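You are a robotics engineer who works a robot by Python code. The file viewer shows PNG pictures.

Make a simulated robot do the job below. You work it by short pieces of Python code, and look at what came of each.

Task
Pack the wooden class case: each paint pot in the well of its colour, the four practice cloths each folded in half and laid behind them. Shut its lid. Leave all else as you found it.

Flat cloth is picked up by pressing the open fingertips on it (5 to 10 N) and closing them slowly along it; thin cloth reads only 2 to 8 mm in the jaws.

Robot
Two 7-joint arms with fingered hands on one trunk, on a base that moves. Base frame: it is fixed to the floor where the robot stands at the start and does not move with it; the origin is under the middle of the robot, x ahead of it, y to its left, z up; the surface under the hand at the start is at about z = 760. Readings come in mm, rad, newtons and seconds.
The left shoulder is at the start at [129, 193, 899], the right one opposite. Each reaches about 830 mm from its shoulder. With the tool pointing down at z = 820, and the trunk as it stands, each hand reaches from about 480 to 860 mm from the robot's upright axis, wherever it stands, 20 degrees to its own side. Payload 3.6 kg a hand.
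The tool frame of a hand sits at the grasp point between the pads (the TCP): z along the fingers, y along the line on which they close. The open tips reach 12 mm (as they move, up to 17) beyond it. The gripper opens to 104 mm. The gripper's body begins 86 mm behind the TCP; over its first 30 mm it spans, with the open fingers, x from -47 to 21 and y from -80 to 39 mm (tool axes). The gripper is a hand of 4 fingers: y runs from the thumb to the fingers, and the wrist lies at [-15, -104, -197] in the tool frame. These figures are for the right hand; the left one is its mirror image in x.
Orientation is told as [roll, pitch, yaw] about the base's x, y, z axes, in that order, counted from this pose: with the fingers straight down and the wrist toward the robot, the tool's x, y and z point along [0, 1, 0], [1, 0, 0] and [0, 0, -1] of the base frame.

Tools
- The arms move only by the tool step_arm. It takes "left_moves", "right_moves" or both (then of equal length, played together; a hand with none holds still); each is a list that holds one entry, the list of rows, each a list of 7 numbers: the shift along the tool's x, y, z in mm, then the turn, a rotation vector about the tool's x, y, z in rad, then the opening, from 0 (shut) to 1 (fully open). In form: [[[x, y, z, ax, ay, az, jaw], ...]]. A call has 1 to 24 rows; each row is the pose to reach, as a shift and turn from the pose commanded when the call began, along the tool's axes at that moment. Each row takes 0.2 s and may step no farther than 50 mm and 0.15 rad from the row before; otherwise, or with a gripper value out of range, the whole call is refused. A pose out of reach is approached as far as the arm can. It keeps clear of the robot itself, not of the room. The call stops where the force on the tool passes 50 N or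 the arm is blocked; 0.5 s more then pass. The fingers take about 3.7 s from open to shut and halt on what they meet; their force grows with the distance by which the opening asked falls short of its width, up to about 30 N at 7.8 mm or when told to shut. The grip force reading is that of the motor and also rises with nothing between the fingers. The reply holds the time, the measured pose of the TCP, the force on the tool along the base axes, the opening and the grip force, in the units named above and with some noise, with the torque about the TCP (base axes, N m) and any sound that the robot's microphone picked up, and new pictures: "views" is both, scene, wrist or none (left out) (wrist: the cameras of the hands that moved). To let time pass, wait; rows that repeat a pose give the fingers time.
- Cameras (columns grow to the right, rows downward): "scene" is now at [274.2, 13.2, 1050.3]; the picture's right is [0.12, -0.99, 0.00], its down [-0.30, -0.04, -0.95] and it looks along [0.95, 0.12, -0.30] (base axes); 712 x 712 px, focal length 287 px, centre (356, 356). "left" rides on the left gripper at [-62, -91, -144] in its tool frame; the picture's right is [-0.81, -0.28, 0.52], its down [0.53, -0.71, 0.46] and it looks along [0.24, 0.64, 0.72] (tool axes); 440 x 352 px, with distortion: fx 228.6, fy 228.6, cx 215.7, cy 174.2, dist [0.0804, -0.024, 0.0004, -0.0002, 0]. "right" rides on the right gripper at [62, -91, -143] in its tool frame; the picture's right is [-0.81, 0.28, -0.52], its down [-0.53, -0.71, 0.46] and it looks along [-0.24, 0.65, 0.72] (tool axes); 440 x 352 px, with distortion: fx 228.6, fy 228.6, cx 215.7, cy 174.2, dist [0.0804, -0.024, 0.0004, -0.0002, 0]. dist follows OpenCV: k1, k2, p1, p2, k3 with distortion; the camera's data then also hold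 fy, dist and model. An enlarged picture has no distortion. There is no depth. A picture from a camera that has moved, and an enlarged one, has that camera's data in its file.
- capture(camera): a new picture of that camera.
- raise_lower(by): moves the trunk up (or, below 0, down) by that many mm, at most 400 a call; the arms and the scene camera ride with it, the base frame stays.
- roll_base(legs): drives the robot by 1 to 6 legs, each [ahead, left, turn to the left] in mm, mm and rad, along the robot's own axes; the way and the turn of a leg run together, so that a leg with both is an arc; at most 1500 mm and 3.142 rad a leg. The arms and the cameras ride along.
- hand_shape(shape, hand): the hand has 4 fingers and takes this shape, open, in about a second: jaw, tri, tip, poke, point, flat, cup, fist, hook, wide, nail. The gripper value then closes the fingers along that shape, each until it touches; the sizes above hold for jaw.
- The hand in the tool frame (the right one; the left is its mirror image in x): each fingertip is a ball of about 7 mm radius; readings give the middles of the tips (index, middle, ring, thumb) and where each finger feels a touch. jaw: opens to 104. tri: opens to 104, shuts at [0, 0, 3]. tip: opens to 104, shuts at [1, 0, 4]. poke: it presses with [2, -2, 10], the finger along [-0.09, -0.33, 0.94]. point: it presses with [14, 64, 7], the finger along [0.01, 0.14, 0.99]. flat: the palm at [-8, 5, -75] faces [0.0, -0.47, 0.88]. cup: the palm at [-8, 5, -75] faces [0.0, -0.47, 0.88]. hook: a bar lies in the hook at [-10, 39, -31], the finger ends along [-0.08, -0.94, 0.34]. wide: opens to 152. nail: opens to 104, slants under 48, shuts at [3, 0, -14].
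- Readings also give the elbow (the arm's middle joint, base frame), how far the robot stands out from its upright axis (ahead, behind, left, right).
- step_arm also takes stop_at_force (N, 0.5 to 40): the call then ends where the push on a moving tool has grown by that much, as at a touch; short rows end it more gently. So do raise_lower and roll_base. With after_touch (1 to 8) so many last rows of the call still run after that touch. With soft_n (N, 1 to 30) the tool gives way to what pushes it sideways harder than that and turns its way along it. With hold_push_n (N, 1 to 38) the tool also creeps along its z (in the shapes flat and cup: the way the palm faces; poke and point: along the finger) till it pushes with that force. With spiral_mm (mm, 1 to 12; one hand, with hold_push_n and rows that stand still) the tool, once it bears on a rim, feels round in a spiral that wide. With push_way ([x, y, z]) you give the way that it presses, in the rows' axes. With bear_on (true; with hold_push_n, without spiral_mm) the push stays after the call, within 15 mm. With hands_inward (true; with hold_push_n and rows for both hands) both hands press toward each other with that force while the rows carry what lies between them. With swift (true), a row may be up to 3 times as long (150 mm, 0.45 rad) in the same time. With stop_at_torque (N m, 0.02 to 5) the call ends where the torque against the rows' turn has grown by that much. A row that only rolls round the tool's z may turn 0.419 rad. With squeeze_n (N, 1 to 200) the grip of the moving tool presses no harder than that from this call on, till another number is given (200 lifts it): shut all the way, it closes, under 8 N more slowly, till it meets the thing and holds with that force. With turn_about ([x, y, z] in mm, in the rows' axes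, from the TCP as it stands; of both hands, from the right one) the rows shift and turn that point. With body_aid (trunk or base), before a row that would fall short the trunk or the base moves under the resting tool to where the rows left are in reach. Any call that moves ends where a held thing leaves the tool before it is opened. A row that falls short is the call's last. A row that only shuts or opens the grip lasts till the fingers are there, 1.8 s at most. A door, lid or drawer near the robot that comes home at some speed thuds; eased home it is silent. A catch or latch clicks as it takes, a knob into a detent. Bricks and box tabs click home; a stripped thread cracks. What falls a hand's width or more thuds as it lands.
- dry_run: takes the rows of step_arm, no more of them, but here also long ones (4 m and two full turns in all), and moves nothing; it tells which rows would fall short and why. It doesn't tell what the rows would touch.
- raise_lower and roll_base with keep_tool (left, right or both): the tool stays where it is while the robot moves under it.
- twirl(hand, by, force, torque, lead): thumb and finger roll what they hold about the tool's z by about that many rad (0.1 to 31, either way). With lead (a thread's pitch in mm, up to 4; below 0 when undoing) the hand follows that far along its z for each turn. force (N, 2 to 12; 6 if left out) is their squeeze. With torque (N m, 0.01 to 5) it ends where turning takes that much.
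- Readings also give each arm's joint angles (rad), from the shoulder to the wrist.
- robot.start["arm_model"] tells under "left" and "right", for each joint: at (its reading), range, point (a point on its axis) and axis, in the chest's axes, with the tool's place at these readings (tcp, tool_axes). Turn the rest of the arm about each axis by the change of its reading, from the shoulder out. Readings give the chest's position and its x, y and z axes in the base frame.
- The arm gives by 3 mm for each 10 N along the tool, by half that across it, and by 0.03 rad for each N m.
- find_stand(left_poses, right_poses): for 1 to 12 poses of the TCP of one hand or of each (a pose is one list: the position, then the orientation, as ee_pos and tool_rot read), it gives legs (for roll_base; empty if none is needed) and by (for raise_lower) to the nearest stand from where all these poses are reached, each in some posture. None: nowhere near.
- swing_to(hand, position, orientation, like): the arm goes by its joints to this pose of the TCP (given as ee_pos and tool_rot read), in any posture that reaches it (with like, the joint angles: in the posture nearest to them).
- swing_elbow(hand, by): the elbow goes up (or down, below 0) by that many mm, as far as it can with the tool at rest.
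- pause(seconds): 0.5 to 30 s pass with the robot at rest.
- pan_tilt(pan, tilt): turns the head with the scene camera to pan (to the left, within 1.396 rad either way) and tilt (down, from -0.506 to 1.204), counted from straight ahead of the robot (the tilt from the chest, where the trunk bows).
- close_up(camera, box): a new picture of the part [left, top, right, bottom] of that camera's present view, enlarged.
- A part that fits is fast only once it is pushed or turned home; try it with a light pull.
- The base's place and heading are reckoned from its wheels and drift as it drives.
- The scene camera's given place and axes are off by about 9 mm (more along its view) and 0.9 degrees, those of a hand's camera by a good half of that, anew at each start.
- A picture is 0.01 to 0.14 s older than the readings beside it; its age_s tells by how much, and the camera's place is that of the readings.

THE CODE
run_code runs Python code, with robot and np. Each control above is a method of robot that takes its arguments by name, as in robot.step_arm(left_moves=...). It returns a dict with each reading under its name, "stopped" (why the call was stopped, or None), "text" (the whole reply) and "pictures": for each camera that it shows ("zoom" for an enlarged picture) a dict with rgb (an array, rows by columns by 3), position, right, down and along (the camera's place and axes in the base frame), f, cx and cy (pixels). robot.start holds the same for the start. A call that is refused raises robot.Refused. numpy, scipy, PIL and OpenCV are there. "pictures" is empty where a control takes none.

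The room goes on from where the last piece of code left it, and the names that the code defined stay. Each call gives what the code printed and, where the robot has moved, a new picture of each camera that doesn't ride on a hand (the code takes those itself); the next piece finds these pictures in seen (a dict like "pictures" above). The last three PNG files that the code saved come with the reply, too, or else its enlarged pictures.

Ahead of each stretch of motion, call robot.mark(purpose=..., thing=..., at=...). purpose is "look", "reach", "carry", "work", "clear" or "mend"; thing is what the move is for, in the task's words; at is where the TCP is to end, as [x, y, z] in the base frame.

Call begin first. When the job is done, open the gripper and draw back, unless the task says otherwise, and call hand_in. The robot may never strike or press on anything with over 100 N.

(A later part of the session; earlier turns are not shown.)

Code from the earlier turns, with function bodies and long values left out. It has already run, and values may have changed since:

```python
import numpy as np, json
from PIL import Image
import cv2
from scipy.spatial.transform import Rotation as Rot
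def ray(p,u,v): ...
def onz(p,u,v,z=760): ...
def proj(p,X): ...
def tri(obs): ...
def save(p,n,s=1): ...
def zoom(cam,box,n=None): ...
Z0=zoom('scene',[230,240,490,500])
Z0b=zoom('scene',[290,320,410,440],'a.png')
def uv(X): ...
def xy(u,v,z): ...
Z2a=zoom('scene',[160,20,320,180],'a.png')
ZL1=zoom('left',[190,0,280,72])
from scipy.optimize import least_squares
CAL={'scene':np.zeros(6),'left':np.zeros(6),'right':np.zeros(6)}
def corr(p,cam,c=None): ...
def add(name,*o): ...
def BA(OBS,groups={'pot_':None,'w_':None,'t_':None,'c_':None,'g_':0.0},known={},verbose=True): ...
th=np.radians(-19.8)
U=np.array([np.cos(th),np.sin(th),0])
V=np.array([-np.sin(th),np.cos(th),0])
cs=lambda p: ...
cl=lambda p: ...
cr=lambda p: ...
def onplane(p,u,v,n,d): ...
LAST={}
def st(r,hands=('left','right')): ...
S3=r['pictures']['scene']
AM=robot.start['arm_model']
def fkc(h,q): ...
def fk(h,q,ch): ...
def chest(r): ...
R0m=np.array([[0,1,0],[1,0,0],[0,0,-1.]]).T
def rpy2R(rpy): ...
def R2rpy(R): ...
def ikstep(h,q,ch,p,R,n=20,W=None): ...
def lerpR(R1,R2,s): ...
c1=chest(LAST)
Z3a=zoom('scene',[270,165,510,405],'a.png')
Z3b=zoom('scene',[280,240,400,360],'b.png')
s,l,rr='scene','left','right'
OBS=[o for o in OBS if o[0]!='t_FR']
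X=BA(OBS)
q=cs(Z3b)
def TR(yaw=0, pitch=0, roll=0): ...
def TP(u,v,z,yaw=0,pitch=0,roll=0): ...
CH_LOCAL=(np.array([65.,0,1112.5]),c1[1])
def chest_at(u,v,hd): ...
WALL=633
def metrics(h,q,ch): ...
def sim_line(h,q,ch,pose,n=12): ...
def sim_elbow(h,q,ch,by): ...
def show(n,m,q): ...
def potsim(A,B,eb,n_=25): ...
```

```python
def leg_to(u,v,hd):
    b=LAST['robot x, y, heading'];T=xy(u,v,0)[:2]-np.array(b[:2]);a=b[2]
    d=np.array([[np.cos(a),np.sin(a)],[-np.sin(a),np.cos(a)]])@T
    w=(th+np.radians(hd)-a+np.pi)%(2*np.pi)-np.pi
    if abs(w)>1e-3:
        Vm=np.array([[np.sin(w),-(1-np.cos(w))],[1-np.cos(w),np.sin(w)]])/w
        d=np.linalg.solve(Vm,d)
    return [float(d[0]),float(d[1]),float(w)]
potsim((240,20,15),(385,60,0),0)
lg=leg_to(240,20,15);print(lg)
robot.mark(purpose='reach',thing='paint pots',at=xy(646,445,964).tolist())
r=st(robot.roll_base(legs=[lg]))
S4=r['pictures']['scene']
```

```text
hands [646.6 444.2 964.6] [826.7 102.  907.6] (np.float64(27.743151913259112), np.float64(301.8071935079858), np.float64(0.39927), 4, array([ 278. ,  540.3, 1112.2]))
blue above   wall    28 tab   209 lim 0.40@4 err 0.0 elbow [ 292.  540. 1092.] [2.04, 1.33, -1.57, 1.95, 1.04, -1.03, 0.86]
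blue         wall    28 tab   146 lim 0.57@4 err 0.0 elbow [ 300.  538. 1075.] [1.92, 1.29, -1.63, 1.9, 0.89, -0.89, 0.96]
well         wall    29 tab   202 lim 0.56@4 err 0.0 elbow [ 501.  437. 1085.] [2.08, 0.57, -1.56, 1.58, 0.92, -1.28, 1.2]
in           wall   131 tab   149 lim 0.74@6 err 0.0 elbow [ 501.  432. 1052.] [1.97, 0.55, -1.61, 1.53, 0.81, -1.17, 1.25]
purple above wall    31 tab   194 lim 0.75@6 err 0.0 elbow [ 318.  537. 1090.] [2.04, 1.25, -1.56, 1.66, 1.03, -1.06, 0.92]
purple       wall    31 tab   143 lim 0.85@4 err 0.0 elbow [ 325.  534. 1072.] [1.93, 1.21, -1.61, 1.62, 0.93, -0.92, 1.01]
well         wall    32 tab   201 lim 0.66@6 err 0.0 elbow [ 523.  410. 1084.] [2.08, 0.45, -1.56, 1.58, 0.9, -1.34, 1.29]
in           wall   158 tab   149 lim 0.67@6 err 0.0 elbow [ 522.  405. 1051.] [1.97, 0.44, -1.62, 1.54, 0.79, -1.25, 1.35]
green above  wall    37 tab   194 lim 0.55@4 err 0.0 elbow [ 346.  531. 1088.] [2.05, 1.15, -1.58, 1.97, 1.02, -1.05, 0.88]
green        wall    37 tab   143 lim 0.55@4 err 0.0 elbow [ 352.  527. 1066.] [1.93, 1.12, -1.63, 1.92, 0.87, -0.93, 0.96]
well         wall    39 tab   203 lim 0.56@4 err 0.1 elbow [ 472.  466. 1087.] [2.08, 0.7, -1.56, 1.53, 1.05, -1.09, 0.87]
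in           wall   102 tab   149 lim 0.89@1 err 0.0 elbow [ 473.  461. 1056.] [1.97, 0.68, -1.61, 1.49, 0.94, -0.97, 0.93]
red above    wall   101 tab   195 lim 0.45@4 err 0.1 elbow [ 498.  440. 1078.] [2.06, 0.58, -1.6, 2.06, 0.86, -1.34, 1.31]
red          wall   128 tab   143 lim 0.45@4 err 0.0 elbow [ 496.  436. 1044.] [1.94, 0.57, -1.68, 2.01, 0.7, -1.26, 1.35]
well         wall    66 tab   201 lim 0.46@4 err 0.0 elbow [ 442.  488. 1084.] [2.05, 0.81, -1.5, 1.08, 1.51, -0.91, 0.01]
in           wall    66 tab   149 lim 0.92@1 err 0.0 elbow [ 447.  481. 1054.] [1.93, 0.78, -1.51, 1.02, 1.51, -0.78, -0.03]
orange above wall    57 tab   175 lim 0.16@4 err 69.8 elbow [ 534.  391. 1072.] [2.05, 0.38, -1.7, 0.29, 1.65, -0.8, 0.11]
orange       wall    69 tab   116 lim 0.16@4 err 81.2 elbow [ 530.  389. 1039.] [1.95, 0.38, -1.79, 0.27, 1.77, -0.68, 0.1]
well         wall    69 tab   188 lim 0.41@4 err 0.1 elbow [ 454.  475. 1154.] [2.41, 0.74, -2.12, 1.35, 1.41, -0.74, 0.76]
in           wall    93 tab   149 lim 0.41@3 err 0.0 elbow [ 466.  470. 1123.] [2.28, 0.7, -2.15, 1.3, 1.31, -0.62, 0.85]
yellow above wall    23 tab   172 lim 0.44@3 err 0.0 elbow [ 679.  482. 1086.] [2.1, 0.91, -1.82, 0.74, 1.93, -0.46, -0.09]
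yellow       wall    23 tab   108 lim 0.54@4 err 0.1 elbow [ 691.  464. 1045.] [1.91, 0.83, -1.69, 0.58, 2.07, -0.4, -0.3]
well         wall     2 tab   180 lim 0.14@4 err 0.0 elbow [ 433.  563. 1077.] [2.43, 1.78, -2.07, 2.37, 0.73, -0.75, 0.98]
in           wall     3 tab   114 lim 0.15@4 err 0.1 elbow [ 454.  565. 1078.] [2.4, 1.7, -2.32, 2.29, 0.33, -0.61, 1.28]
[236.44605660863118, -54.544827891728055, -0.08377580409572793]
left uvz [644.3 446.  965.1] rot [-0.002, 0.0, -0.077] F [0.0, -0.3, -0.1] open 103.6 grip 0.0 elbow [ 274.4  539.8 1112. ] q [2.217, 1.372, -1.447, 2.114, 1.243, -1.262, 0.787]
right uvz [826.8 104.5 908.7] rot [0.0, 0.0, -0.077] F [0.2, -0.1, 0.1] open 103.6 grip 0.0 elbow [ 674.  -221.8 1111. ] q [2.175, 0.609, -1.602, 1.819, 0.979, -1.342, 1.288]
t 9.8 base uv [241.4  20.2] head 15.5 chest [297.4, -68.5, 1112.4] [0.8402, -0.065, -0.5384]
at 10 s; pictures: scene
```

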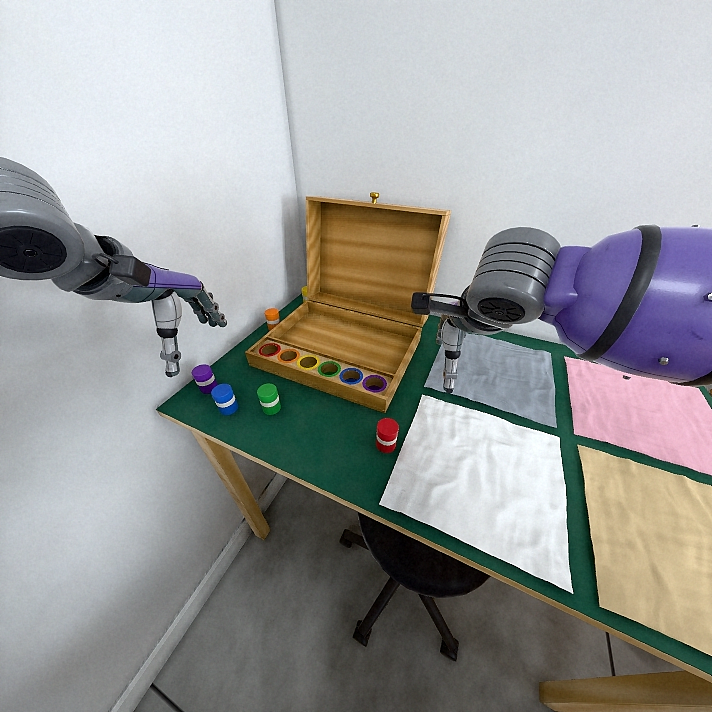

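```python
from scipy.ndimage import map_coordinates, gaussian_filter
from scipy.spatial import ConvexHull
def projN(p,Xs):
    d=np.asarray(Xs,float)-p['position'];c=np.c_[d@p['right'],d@p['down'],d@p['along']]
    if 'dist' in p and p.get('dist') is not None and np.any(p['dist']):
        K=np.array([[p['f'],0,p['cx']],[0,p.get('fy',p['f']),p['cy']],[0,0,1.]])
        return cv2.projectPoints(c,np.zeros(3),np.zeros(3),K,np.array(p['dist'],float))[0][:,0]
    return np.c_[p['cx']+p['f']*c[:,0]/c[:,2],p['cy']+p['f']*c[:,1]/c[:,2]]
def circ(C,r,n=72,ax=(0,0,1)):
    ax=np.array(ax,float);ax/=np.linalg.norm(ax);a=np.cross(ax,[0,1,0.01]);a/=np.linalg.norm(a);b=np.cross(ax,a)
    t=np.linspace(0,2*np.pi,n,endpoint=False);return np.array(C)+r*(np.outer(np.cos(t),a)+np.outer(np.sin(t),b))
HUE=dict(red=178,orange=12,yellow=26,green=66,blue=111,purple=137)
def cmask(rgb,col):
    hsv=cv2.cvtColor(cv2.GaussianBlur(rgb,(0,0),0.8),cv2.COLOR_RGB2HSV).astype(float)
    dh=np.abs((hsv[...,0]-HUE[col]+90)%180-90)
    tol={'orange':5.5,'yellow':5,'green':10}.get(col,11);smin={'orange':150,'yellow':140}.get(col,90)
    return (dh<tol)&(hsv[...,1]>smin)&(hsv[...,2]>50)
def edgefit(p,fn,x0,col,search=(14,7,4),inside=True):
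    lab=gaussian_filter(cv2.cvtColor(p['rgb'],cv2.COLOR_RGB2LAB).astype(float),(1,1,0));lab[...,0]*=0.35
    M=gaussian_filter(cmask(p['rgb'],col).astype(float),1);x=np.array(x0,float);H,W=M.shape
    for sr in search:
        P3=fn(x);P=projN(p,P3);T=np.roll(P,-1,0)-np.roll(P,1,0);N=np.c_[T[:,1],-T[:,0]];N/=np.linalg.norm(N,axis=1)[:,None]+1e-9
        if ((P-P.mean(0))*N).sum()<0:N=-N
        ts=np.arange(-sr,sr+.01,.25);Q=P[:,None]+ts[None,:,None]*N[:,None]
        g=lambda I,o:map_coordinates(I,[(Q+o*N[:,None])[...,1],(Q+o*N[:,None])[...,0]],order=1,mode='nearest')
        G=np.sqrt(sum((g(lab[...,k],1)-g(lab[...,k],-1))**2 for k in range(3)))*np.clip(g(M,-2.5)-g(M,2.5),0,1)
        k=G.argmax(1);ok=(G.max(1)>4)&(P[:,0]>3)&(P[:,0]<W-4)&(P[:,1]>3)&(P[:,1]<H-4);E=Q[np.arange(len(P)),k]
        if ok.sum()<8: return x,P,E[ok],99
        o=least_squares(lambda d:((projN(p,fn(x,d))-E)*N).sum(1)[ok],np.zeros(len(x)),loss='cauchy',f_scale=max(0.6,sr/6));x=x+o.x
    return x,projN(p,fn(x)),E[ok],float(np.median(np.abs(o.fun)))
def fit_well(p,col,C,r=25.6,search=(14,7,4)):
    fn=lambda x,d=(0,0):circ([x[0]+d[0],x[1]+d[1],C[2]],r,90)
    x,P,E,e=edgefit(p,fn,C[:2],col,search);return np.r_[x,C[2]],P,E,e
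POT_R,POT_H=18.2,54
def sil(p,C,ax=(0,0,1),r=None):
    ax=np.array(ax,float)/np.linalg.norm(ax);r=r or POT_R
    Ps=np.vstack([circ(C-ax*.7,r,60,ax),circ(C-ax*(POT_H-1.2),r-.5,60,ax)]);hv=ConvexHull(projN(p,Ps)).vertices;out=[]
    for a,b in zip(Ps[hv],Ps[np.roll(hv,-1)]):
        n=max(1,int(np.linalg.norm(b-a)/2));out+=[a+(b-a)*i/n for i in range(n)]
    return np.array(out)
def fit_pot(p,col,C,search=(14,7,4)):
    fn=lambda x,d=(0,0):sil(p,np.r_[x,C[2]])+np.r_[d,0]
    x,P,E,e=edgefit(p,fn,C[:2],col,search);return np.r_[x,C[2]],P,E,e
def overlay(p,fits,n,s=1):
    im=cv2.resize(p['rgb'],None,fx=s,fy=s,interpolation=cv2.INTER_CUBIC)
    for f in fits:
        cv2.polylines(im,[np.round(((f[1]+.5)*s-.5)*8).astype(np.int32)],True,(0,255,255),1,cv2.LINE_AA,3)
        for e in f[2]: cv2.circle(im,tuple(np.round((e+.5)*s-.5).astype(int)),1,(255,0,255),-1)
    Image.fromarray(im).save(n)
def zoom_at(cam,pic,pts,margin=25):
    P=projN(corr(pic,cam),np.array(pts));lo=P.min(0)-margin;hi=P.max(0)+margin;H,W=pic['rgb'].shape[:2]
    c=(lo+hi)/2;w=max(hi[0]-lo[0],(hi[1]-lo[1])*W/H,W/6);w=min(w,W);h=w*H/W
    x0=np.clip(c[0]-w/2,0,W-w);y0=np.clip(c[1]-h/2,0,H-h)
    return zoom(cam,[x0,y0,x0+w,y0+h])
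COLS=['red','orange','yellow','green','blue','purple']
L4=robot.capture(camera='left')['pictures']['left'];R4=robot.capture(camera='right')['pictures']['right']
Z4w=zoom_at('scene',S4,[X['w_red'],X['w_purple']],18)
f=[fit_well(cs(Z4w),c,X['w_'+c]) for c in COLS];overlay(Z4w,f,'a.png')
for c,a in zip(COLS,f):print(c,uv(a[0]),a[3])
Z4p=zoom_at('scene',S4,[X['pot_purple'],X['pot_green'],X['pot_orange']],22)
f=[fit_pot(cs(Z4p),c,X['pot_'+c]) for c in('purple','blue','green','orange')];overlay(Z4p,f,'b.png')
for a in f:print(uv(a[0]),a[3])
Image.fromarray(np.vstack([L4['rgb'],R4['rgb']])).resize((660,1056)).save('c.png')
```

```text
red [833.6 500.8 792.8] 0.2433107370520517
orange [833.6 447.  792.7] 0.2378240160791159
yellow [833.4 392.9 793. ] 0.4786557586910932
green [833.3 339.  793. ] 0.04778330893287812
blue [833.2 285.1 793.1] 0.22040597455586297
purple [833.3 231.3 792.9] 0.2055048965182104
[699.2 570.5 813.4] 0.36215426831445924
[673.2 489.  813.4] 0.6932405701602145
[710.6 408.7 813.4] 0.973807424241332
[951.1 580.8 813.1] 0.2669771570897579
at 10 s; pictures: a.png, b.png, c.png
```

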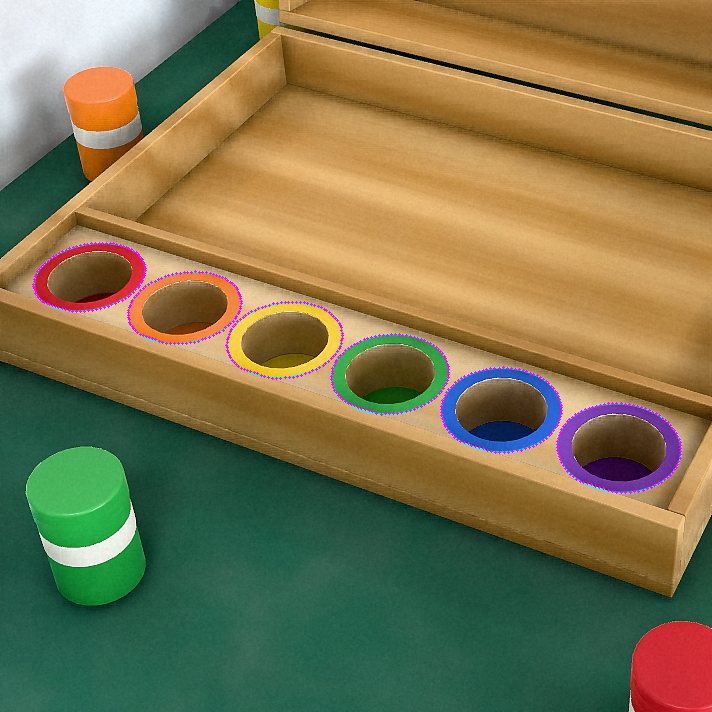

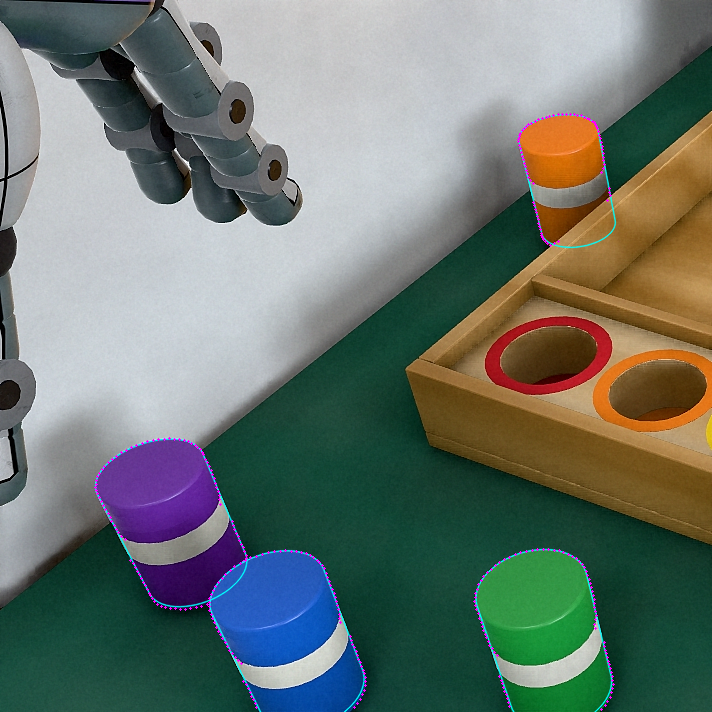

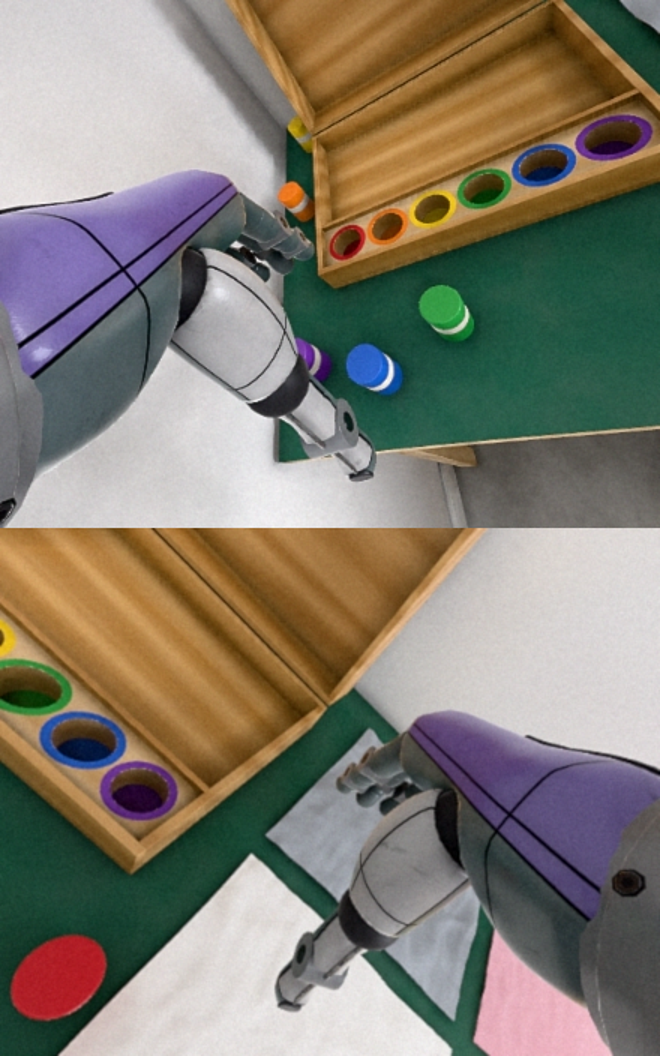

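```python
STAND={}  # id(picture)->stand index
for o in OBS: STAND[id(o[1])]=0
CUR=1
DR={0:np.zeros(3)}
def drift(p,d):
    Rz=Rot.from_euler('z',d[2]).as_matrix();c=np.array([600.,0,0]);q=dict(p)
    q['position']=Rz@(p['position']-c)+c+np.r_[d[:2],0]
    for k in('right','down','along'):q[k]=Rz@p[k]
    return q
def BA2(OBS,X0,verbose=True):
    names=sorted({o[0] for o in OBS});cams=list(CAL)
    ss=sorted({STAND.get(id(o[1]),CUR) for o in OBS}-{CUR})
    Xi=[]
    for n in names:
        if n in X0:Xi.append(X0[n]);continue
        oo=[(corr(p,c),u,v) for m,p,c,u,v in OBS if m==n];Xi.append(tri(oo)[0] if len(oo)>1 else onz(*oo[0],760))
    nb=18+3*len(ss)
    x0=np.r_[np.concatenate([CAL[c] for c in cams]),np.zeros(3*len(ss)),np.ravel(Xi)]
    pics={}
    for i,o in enumerate(OBS): pics.setdefault(id(o[1]),[]).append(i)
    idx=np.array([names.index(o[0]) for o in OBS]);UVo=np.array([o[3:5] for o in OBS],float)
    sig=np.array([max(1.0,o[1]['f']/900)*(1.5 if o[0].startswith('g_') else 1)*(1.5 if STAND.get(id(o[1]),CUR)==0 else .7) for o in OBS])
    def res(x):
        cal={c:x[6*i:6*i+6] for i,c in enumerate(cams)};dr={s_:x[18+3*i:21+3*i] for i,s_ in enumerate(ss)};XX=x[nb:].reshape(-1,3);R=np.zeros((len(OBS),2))
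        for k,ii in pics.items():
            o=OBS[ii[0]];q=corr(o[1],o[2],cal[o[2]]);s_=STAND.get(k,CUR)
            if s_!=CUR:q=drift(q,dr[s_])
            R[ii]=(projN(q,XX[idx[ii]])-UVo[ii])/sig[ii,None]
        R=list(R.ravel())
        for c in cams:
            k=1 if c=='scene' else .55
            R+=list(cal[c][:3]/(np.array([5,5,7])*k))+list(cal[c][3:]/(np.radians(.55)*k))
        for s_ in ss:R+=list(dr[s_]/[10,10,.02])
        for g,z in {'pot_':None,'w_':None,'t_':None,'c_':None,'g_':0.0}.items():
            zz=np.array([XX[i][2] for i,n in enumerate(names) if n.startswith(g)])
            if len(zz):R+=list((zz-(zz.mean() if z is None else z))/(0.3 if z is None and g!='t_' else 2))
        return np.array(R)
    o=least_squares(res,x0,loss='soft_l1',x_scale='jac',max_nfev=30);x=o.x
    for i,c in enumerate(cams):CAL[c]=x[6*i:6*i+6]
    R=res(x)[:2*len(OBS)].reshape(-1,2)
    if verbose:
        for c in cams: print(c,CAL[c][:3],np.degrees(CAL[c][3:]).round(2).tolist())
        print('drift',{s_:(x[18+3*i:20+3*i],round(np.degrees(x[20+3*i]),2)) for i,s_ in enumerate(ss)})
        print('rms',np.sqrt((R**2).mean()),[(o[0],o[2],r) for o,r in zip(OBS,R) if np.abs(r).max()>2])
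    return dict(zip(names,x[nb:].reshape(-1,3)))
def observe(z,cam,names,png=None,s=1,keep=True,search=(14,7,4)):
    q=corr(z,cam);F=[];out={}
    for n in names:
        k,c=n.split('_');f=(fit_well if k=='w' else fit_pot)(q,c,X[n],search=search);F.append(f);out[n]=f[0]
        print(cam,n,uv(f[0]),'d',uv(f[0]-X[n])[:2],'res %.2f n %d'%(f[3],len(f[2])))
        if keep and f[3]<1.5: OBS.append((n,z,cam,*proj(q,f[0])));STAND[id(z)]=CUR
    if png: overlay(z,F,png,s)
    return out
observe(Z4w,'scene',['w_'+c for c in COLS]);observe(Z4p,'scene',['pot_purple','pot_blue','pot_green','pot_orange'])
z=zoom_at('scene',S4,[X['pot_red']],40);observe(z,'scene',['pot_red'])
z=zoom_at('left',L4,[X['w_red'],X['w_yellow'],X['pot_orange']],18);observe(z,'left',['w_red','w_orange','w_yellow','pot_orange'],'a.png',2)
z=zoom_at('left',L4,[X['w_green'],X['w_purple']],28);observe(z,'left',['w_green','w_blue','w_purple'])
z=zoom_at('left',L4,[X['pot_blue'],X['pot_green']],30);observe(z,'left',['pot_blue','pot_green'],'b.png',2)
z=zoom_at('right',R4,[X['w_green'],X['w_purple']],30);observe(z,'right',['w_green','w_blue','w_purple'],'c.png',2)
X=BA2(OBS,X)
for n in X:
    if n[0] in 'pwctfkl':print(n,uv(X[n]))
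```

```text
scene w_red [833.6 500.8 792.8] d [-1.7  0.5] res 0.24 n 90
scene w_orange [833.6 447.  792.7] d [-1.6  0.6] res 0.24 n 90
scene w_yellow [833.4 392.9 793. ] d [-1.7  0.6] res 0.48 n 90
scene w_green [833.3 339.  793. ] d [-1.5  1. ] res 0.05 n 90
scene w_blue [833.2 285.1 793.1] d [-1.8  0.7] res 0.22 n 90
scene w_purple [833.3 231.3 792.9] d [-2.5  0.6] res 0.21 n 90
scene pot_purple [699.2 570.5 813.4] d [-0.3  2.4] res 0.36 n 93
scene pot_blue [673.2 489.  813.4] d [-1.1  1.8] res 0.69 n 85
scene pot_green [710.6 408.7 813.4] d [-0.6  1.7] res 0.97 n 85
scene pot_orange [951.1 580.8 813.1] d [-1.1  1.6] res 0.27 n 77
scene pot_red [727.2 165.1 813.4] d [-0.4  1. ] res 0.73 n 106
left w_red [835.1 502.7 792.8] d [-0.2  2.4] res 0.25 n 90
left w_orange [835.2 448.7 792.7] d [0.  2.3] res 0.26 n 90
left w_yellow [835.2 394.5 793. ] d [0.  2.3] res 0.28 n 90
left pot_orange [952.8 582.2 813.1] d [0.7 2.9] res 0.66 n 104
left w_green [835.2 340.5 793. ] d [0.4 2.6] res 0.03 n 90
left w_blue [835.1 286.5 793.1] d [0.1 2.1] res 0.24 n 90
left w_purple [835.4 232.3 792.9] d [-0.4  1.6] res 0.25 n 90
left pot_blue [673.2 489.4 813.4] d [-1.1  2.1] res 1.29 n 110
left pot_green [710.7 409.  813.4] d [-0.5  2. ] res 1.49 n 109
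right w_green [835.  338.8 793. ] d [0.2 0.8] res 0.24 n 64
right w_blue [835.2 284.7 793.1] d [0.2 0.3] res 0.24 n 90
right w_purple [835.5 230.8 792.9] d [-0.3  0.2] res 0.12 n 90
scene [-3.  -3.5 -3.2] [-0.06, -0.38, -0.38]
left [ 2.3 -1.1 -2.9] [0.3, -0.15, -0.3]
right [-1.3 -5.6 -7.3] [0.28, -0.74, 0.19]
drift {0: (array([-0.2,  1.3]), np.float64(0.05))}
rms 0.46699839109998537 []
c_BLin [1059.5  534.1  799. ]
c_FL [798.6 541.8 799. ]
c_FR [798.3 192.1 799. ]
c_divL [867.2 533.1 799. ]
f_BL [1060.8  534.1  765.5]
knob [1133.   364.3 1081.5]
lid_BL [1070.5  541.6  801. ]
lid_TL [1122.7  545.8 1059.5]
pot_blue [672.5 486.9 813.8]
pot_green [709.9 407.  813.8]
pot_orange [950.9 579.7 813.6]
pot_purple [699.1 568.9 813.7]
pot_red [727.2 164.3 813.7]
pot_yellow [1105.5  563.8  813.8]
t_FL [796.  539.8 759. ]
t_corner [604.  616.4 760.4]
t_grey [905.1 137.9 760.3]
t_white [625.2 137.8 761. ]
t_white2 [ 628.7 -125.2  760.6]
t_white3 [879.  135.  760.5]
w_blue [834.6 284.8 792.8]
w_green [834.5 338.7 792.7]
w_orange [834.3 446.6 792.7]
w_purple [834.7 230.9 792.8]
w_red [834.2 500.6 792.7]
w_yellow [834.5 392.7 792.7]
at 10 s; pictures: a.png, b.png, c.png
```

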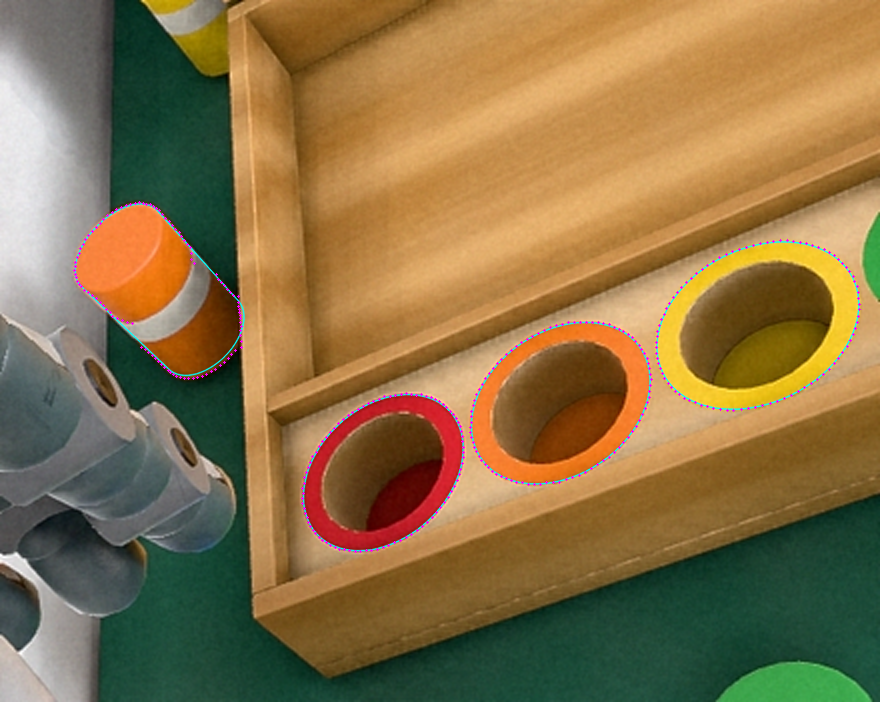

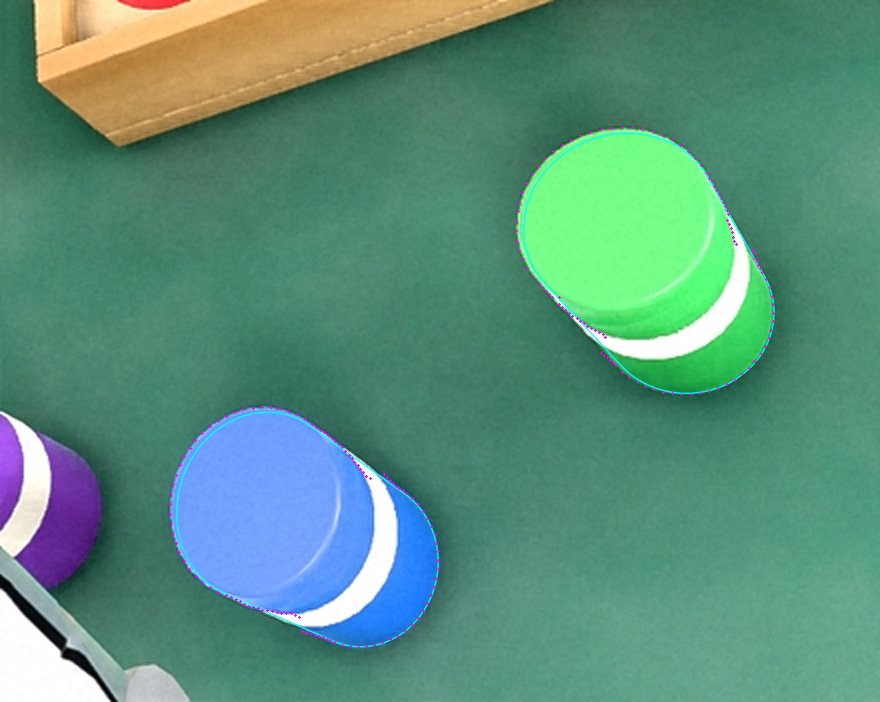

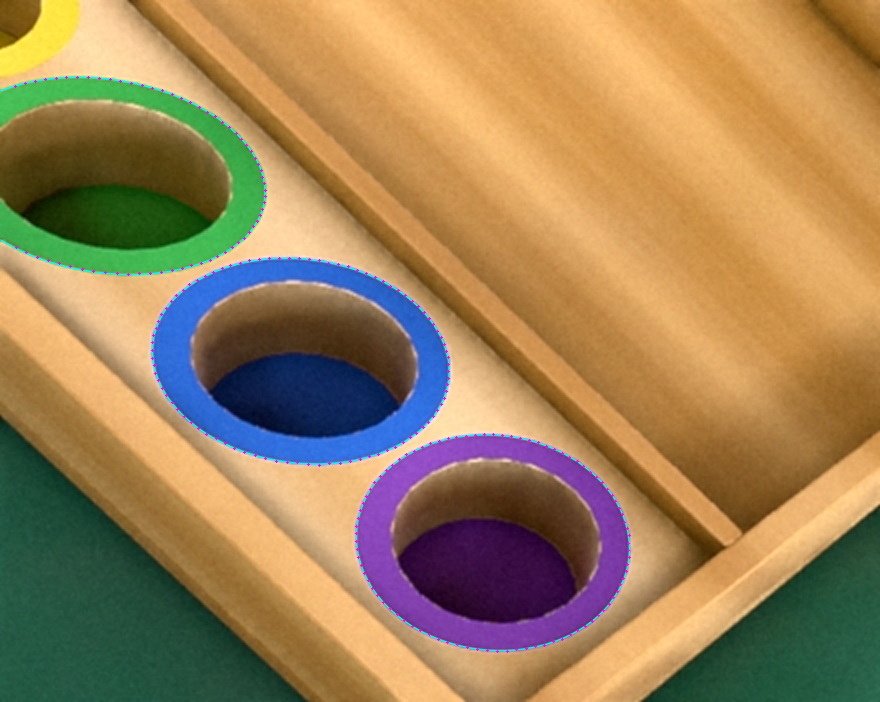

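```python
from scipy.interpolate import PchipInterpolator
def sil(p,C,ax=(0,0,1),r=None):
    ax=np.array(ax,float)/np.linalg.norm(ax)
    Ps=np.vstack([circ(C-ax*.7,18.7,60,ax),circ(C-ax*14,18.7,60,ax),circ(C-ax*(POT_H-1.0),17.9,60,ax)]);hv=ConvexHull(projN(p,Ps)).vertices;out=[]
    for a,b in zip(Ps[hv],Ps[np.roll(hv,-1)]):
        n=max(1,int(np.linalg.norm(b-a)/2));out+=[a+(b-a)*i/n for i in range(n)]
    return np.array(out)
JAW={'left':1.0,'right':1.0}
def cur(h): return np.array(LAST[h+'_ee_pos'],float),rpy2R(LAST[h+'_tool_rot'])
def path(h,wps,n,ease=True,start=None):
    p0,Ra=start or cur(h);Ps=[p0];Rs=[np.zeros(3)];Js=[JAW[h]]
    for w in wps:
        Ps.append(np.array(w[0],float));Rs.append(Rot.from_matrix(Ra.T@w[1]).as_rotvec());Js.append(w[2] if len(w)>2 else Js[-1])
    Ps,Rs,Js=map(np.array,(Ps,Rs,Js))
    d=np.maximum(np.maximum(np.linalg.norm(np.diff(Ps,axis=0),axis=1),np.linalg.norm(np.diff(Rs,axis=0),axis=1)*330),1e-3);s=np.r_[0,np.cumsum(d)]
    if n is None: return s[-1]
    f=PchipInterpolator(s,np.c_[(Ps-p0)@Ra,Rs,Js]);t=np.arange(1,n+1)/n
    if ease: t=0.5*t+0.5*(0.5-0.5*np.cos(np.pi*t))
    rows=f(t*s[-1]);rows[:,6]=np.clip(rows[:,6],0,1);return rows
def okrows(rows):
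    a=np.vstack([np.zeros(7),rows]);Rr=Rot.from_rotvec(a[:,3:6])
    return np.linalg.norm(np.diff(a[:,:3],axis=0),axis=1).max()<49.5 and (Rr[:-1].inv()*Rr[1:]).magnitude().max()<0.148
def mkrows(left=None,right=None,step=30,n=None,ease=True):
    W={h:w for h,w in(('left',left),('right',right)) if w}
    n=n or int(min(24,max(2,np.ceil(max(path(h,w,None) for h,w in W.items())/step))))
    while True:
        RW={h:path(h,w,n,ease) for h,w in W.items()}
        if all(okrows(r_) for r_ in RW.values()) or n>=24:break
        n+=1
    return RW
def check(RW,verbose=True):
    ch=chest(LAST)
    for h,rows in RW.items():
        q=np.array(LAST[h+'_joint angles']);p0,Ra=cur(h);w=tb=1e9;mm=(9,0);em=0
        for r_ in rows:
            q,e=ikstep(h,q,ch,p0+Ra@r_[:3],Ra@Rot.from_rotvec(r_[3:6]).as_matrix());a,b,c,j,E_=metrics(h,q,ch);w=min(w,a);tb=min(tb,b);mm=min(mm,(c,j));em=max(em,e)
        if verbose:show(f'{h}[{len(rows)}]',(w,tb,mm,em,E_),q)
    d=robot.dry_run(**{h+'_moves':[r_.tolist()] for h,r_ in RW.items()})
    bad={k:v for k,v in d.items() if 'short' in k and v and str(v).lower() not in('none','no','no row')}
    if verbose: print('dry:',[l_ for l_ in d['text'].split('\n') if 'fingertips' not in l_])
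    return d
def play(RW,**kw):
    r=robot.step_arm(**{h+'_moves':[np.asarray(r_).tolist()] for h,r_ in RW.items()},**kw)
    for h,r_ in RW.items():JAW[h]=float(np.asarray(r_)[-1][6])
    return st(r,tuple(RW))
def go(left=None,right=None,step=30,n=None,ease=True,chk=True,**kw):
    RW=mkrows(left,right,step,n,ease)
    if chk:
        d=check(RW)
        if 'would fall short: row' in d['text']: raise RuntimeError(d['text'])
    return play(RW,**kw)
robot.mark(purpose='reach',thing='purple paint pot',at=xy(699,569,812).tolist())
r=st(robot.hand_shape(shape='tri',hand='left'),('left',));print(r['left_fingertips'])
RW=mkrows(left=[(*TP(690,562,880,30),0.6)],right=[(*TP(830,-110,930,0),1.0)]);check(RW)
```

```text
left uvz [644.2 446.  965.3] rot [-0.002, 0.0, -0.077] F [0.0, -0.1, 0.0] open 102.0 grip 0.0 elbow [ 275.6  539.2 1112. ] q [2.217, 1.372, -1.447, 2.114, 1.243, -1.262, 0.787]
t 10.7 base uv [241.8  20.2] head 15.5 chest [297.4, -68.5, 1112.4] [0.8404, -0.0651, -0.5381]
[[-8.3, 57.9, 2.6], [8.9, 59.6, 5.2], [24.9, -6.9, -50.9], [0.2, -58.7, 1.5]]
left[8]      wall    28 tab   217 lim 0.43@4 err 0.0 elbow [ 303.  538. 1093.] [2.06, 1.28, -1.55, 1.7, 1.09, -1.04, 0.81]
right[8]     wall   541 tab   231 lim 0.44@4 err 0.0 elbow [ 582. -376. 1114.] [2.23, 1.19, -1.59, 2.07, 1.03, -1.36, 1.2]
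dry: ['every row is in reach']
at 11 s; pictures: scene
```

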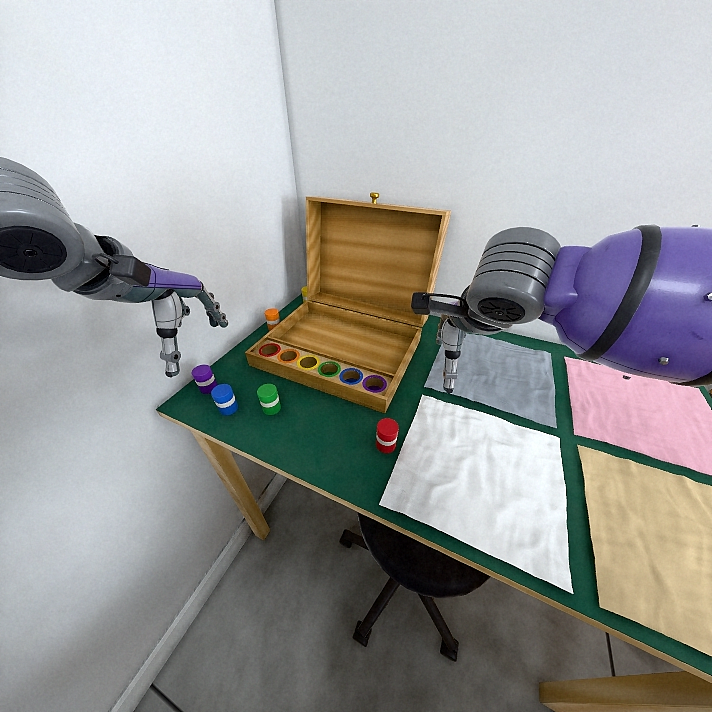

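```python
r=go(left=[(*TP(690,555,895,15),0.65),(*TP(699,568.5,845,15),0.58)],right=[(*TP(830,-100,930,0),1.0)],step=22,views='both')
print(r['left_fingertips'])
L5=r['pictures']['left'];S5=r['pictures']['scene']
z=zoom_at('left',L5,[X['pot_purple']],60);observe(z,'left',['pot_purple'],'a.png',2,keep=False)
save(L5,'b.png',2)
z=zoom_at('scene',S5,[X['pot_purple'],X['pot_purple']+[0,0,150]],50);save(z,'c.png')
```

```text
left[10]     wall    22 tab   182 lim 0.45@4 err 0.0 elbow [ 308.  537. 1084.] [1.99, 1.26, -1.57, 1.56, 1.28, -0.82, 0.41]
right[10]    wall   537 tab   230 lim 0.44@4 err 0.0 elbow [ 588. -370. 1114.] [2.23, 1.16, -1.59, 2.07, 1.03, -1.37, 1.23]
dry: ['every row is in reach']
left joints allow a turn about the tool's z of : [1.396, -2.443]
right joints allow a turn about the tool's z of : [2.269, -3.665]
left uvz [699.3 568.5 844.8] rot [-0.004, 0.002, -0.087] F [0.1, -0.4, 0.1] open 59.6 grip 0.0 elbow [ 308.6  536.2 1081. ] q [1.941, 1.26, -1.511, 1.555, 1.283, -0.831, 0.391]
right uvz [830.1 -99.9 929.9] rot [-0.003, -0.002, -0.344] F [0.0, -0.3, 0.0] open 103.6 grip 0.1 elbow [ 588.9 -369.3 1111. ] q [2.185, 1.159, -1.548, 2.07, 1.014, -1.381, 1.222]
t 13.2 base uv [241.8  20.2] head 15.5 chest [297.1, -68.4, 1114.2] [0.8414, -0.0652, -0.5365]
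[[-8.8, 37.4, 4.1], [8.5, 37.4, 3.6], [24.8, -7.6, -56.8], [-0.2, -38.2, 2.7]]
left pot_purple [699.2 568.7 813.7] d [ 0.1 -0.2] res 0.60 n 101
at 13 s; pictures: scene, a.png, b.png, c.png
```

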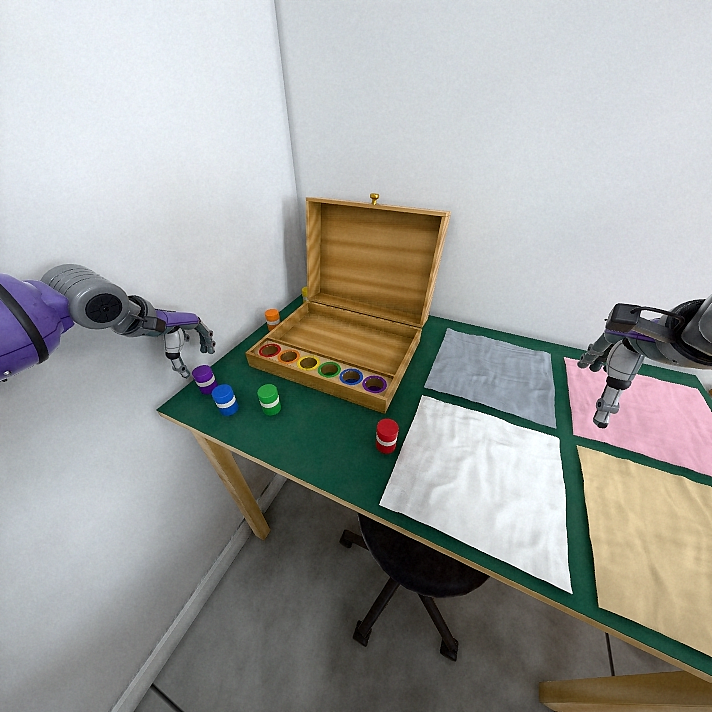

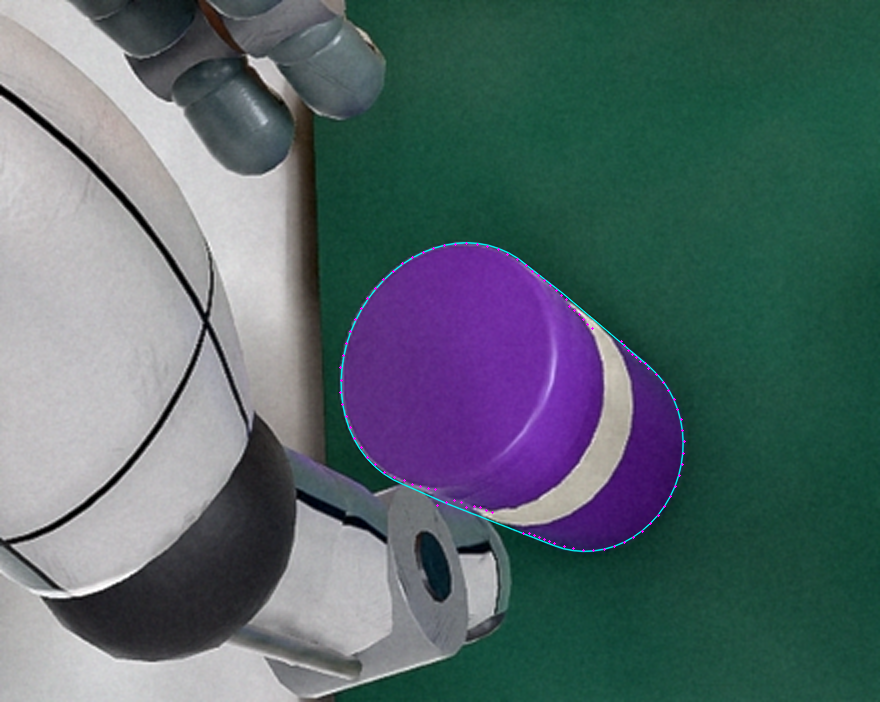

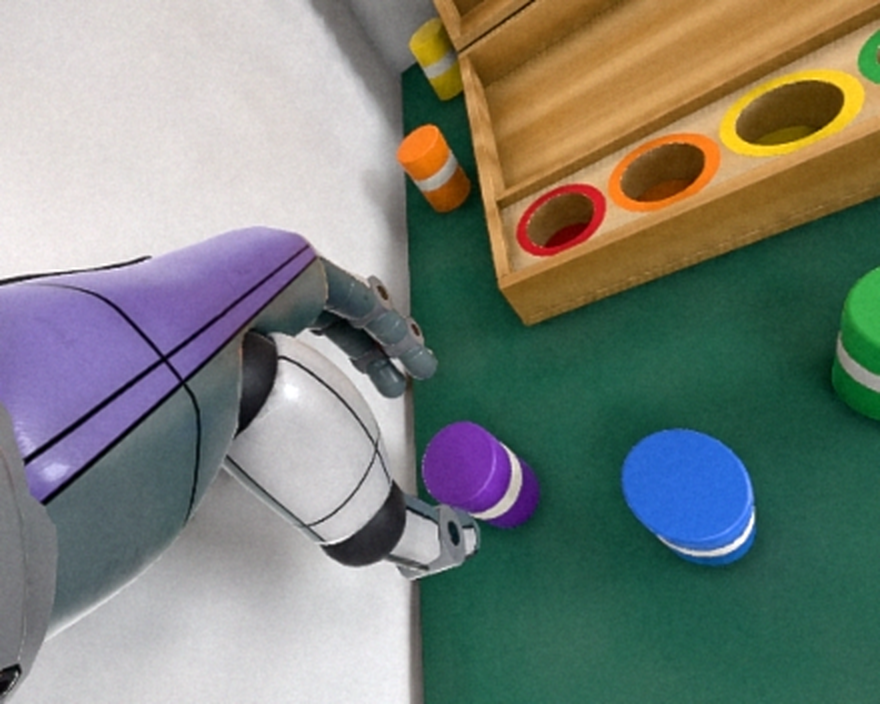

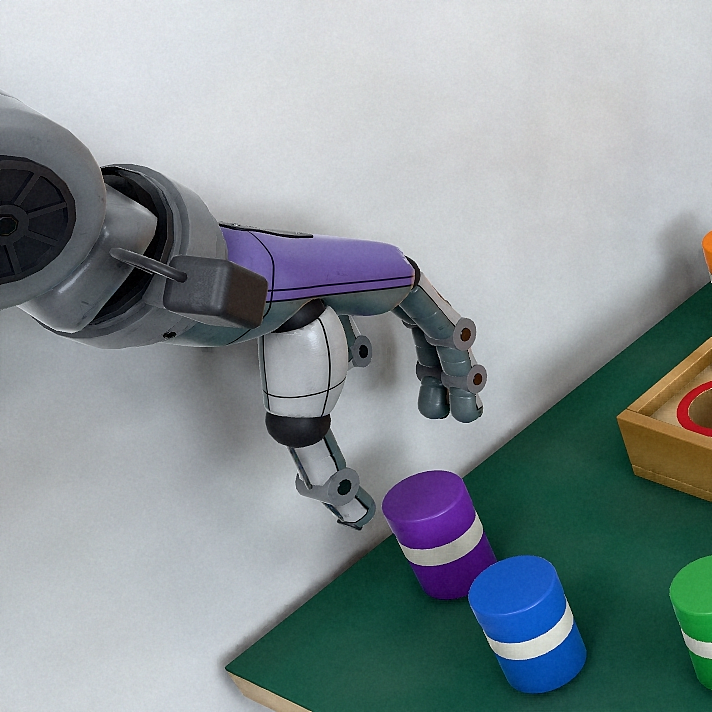

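```python
def grip(h,j,n=1,**kw):
    hs=[h] if isinstance(h,str) else h
    return play({a:np.array([[0,0,0,0,0,0,j]]*n,float) for a in hs},**kw)
robot.mark(purpose='reach',thing='purple paint pot',at=xy(699.2,568.7,807).tolist())
r=go(left=[(*TP(699.2,568.7,807,15),0.52)],step=12,chk=False)
r=grip('left',0.0,1,squeeze_n=12,views='both');print(r['text'])
L6=r['pictures']['left']
z=zoom_at('left',L6,[X['pot_purple']],70);observe(z,'left',['pot_purple'],'a.png',2,keep=False)
```

```text
left joints allow a turn about the tool's z of : [1.222, -2.443]
left uvz [698.9 569.  806.9] rot [0.004, -0.002, -0.082] F [-0.1, -0.1, 0.2] open 54.0 grip 0.0 elbow [ 312.4  534.4 1070. ] q [1.862, 1.239, -1.529, 1.529, 1.225, -0.74, 0.433]
t 14.4 base uv [241.8  20.2] head 15.5 chest [297.2, -68.4, 1114.2] [0.8413, -0.0652, -0.5366]
left_mean force : [-0.04, -0.16, 0.34]
left_touch : [[-6.1, 16.5, 3.1], [6.8, 15.9, 2.5], None, [-0.3, -18.7, 3.4]]
right_mean force : [0.16, -0.06, 0.05]
left joints allow a turn about the tool's z of : [1.222, -2.443]
left uvz [698.5 569.3 807. ] rot [0.004, -0.002, -0.08] F [0.1, -0.1, 0.4] open 28.4 grip 11.8 elbow [ 312.4  534.4 1070. ] q [1.862, 1.239, -1.529, 1.529, 1.225, -0.742, 0.433]
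t 16.1 base uv [241.8  20.2] head 15.5 chest [297.1, -68.5, 1114.2] [0.8414, -0.0652, -0.5365]
time_s: 16.1
left_ee_pos: [850.0, 299.0, 807.0]
left_tool_rot: [0.004, -0.002, -0.08]
left_wrist_force: [0.1, -0.1, 0.4]
left_mean force: [-0.04, -0.16, 0.34]
left_ft_torque: [0.03, 0.01, 0.02]
left_opening: 28.4
left_grip_force: 11.8
left_shape: tri
left_fingertips: [[-8.6, 21.0, 4.6], [8.1, 21.3, 3.5], [24.6, -6.8, -60.4], [0.2, -23.6, 2.7]]
left_touch: [[-6.1, 16.5, 3.1], [6.8, 15.9, 2.5], -, [-0.3, -18.7, 3.4]]
left_joint angles: [1.862, 1.239, -1.529, 1.529, 1.225, -0.742, 0.433]
left_elbow: [475.0, 397.0, 1070.0]
right_ee_pos: [747.1, -375.2, 929.9]
right_tool_rot: [-0.003, -0.002, -0.344]
right_wrist_force: [0.3, 0.0, 0.0]
right_mean force: [0.16, -0.06, 0.05]
right_ft_torque: [0.01, 0.04, -0.01]
right_opening: 103.6
right_grip_force: 0.1
right_shape: jaw
right_fingertips: [[6.2, 57.3, 3.0], [-11.1, 59.9, 3.5], [-27.8, 59.3, -0.4], [-0.2, -59.4, 2.3]]
right_joint angles: [2.185, 1.159, -1.548, 2.07, 1.014, -1.381, 1.222]
right_elbow: [429.0, -547.0, 1111.0]
left joints allow a turn about the tool's z of: [1.222, -2.443]
trunk travel left (down, up): [-333.0, 203.0]
robot x, y, heading: [234.3, -62.9, -0.075]
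stands out: [650.0, 280.0, 550.0, 530.0]
chest position: [297.1, -68.5, 1114.2]
chest axes: [[0.8414, -0.0652, -0.5365], [0.0772, 0.997, 0.0], [0.5349, -0.0414, 0.8439]]
head pan, tilt: [0.152, 0.698]
left pot_purple [698.8 568.9 813.7] d [-0.3 -0. ] res 0.25 n 65
at 16 s; pictures: scene, a.png
```

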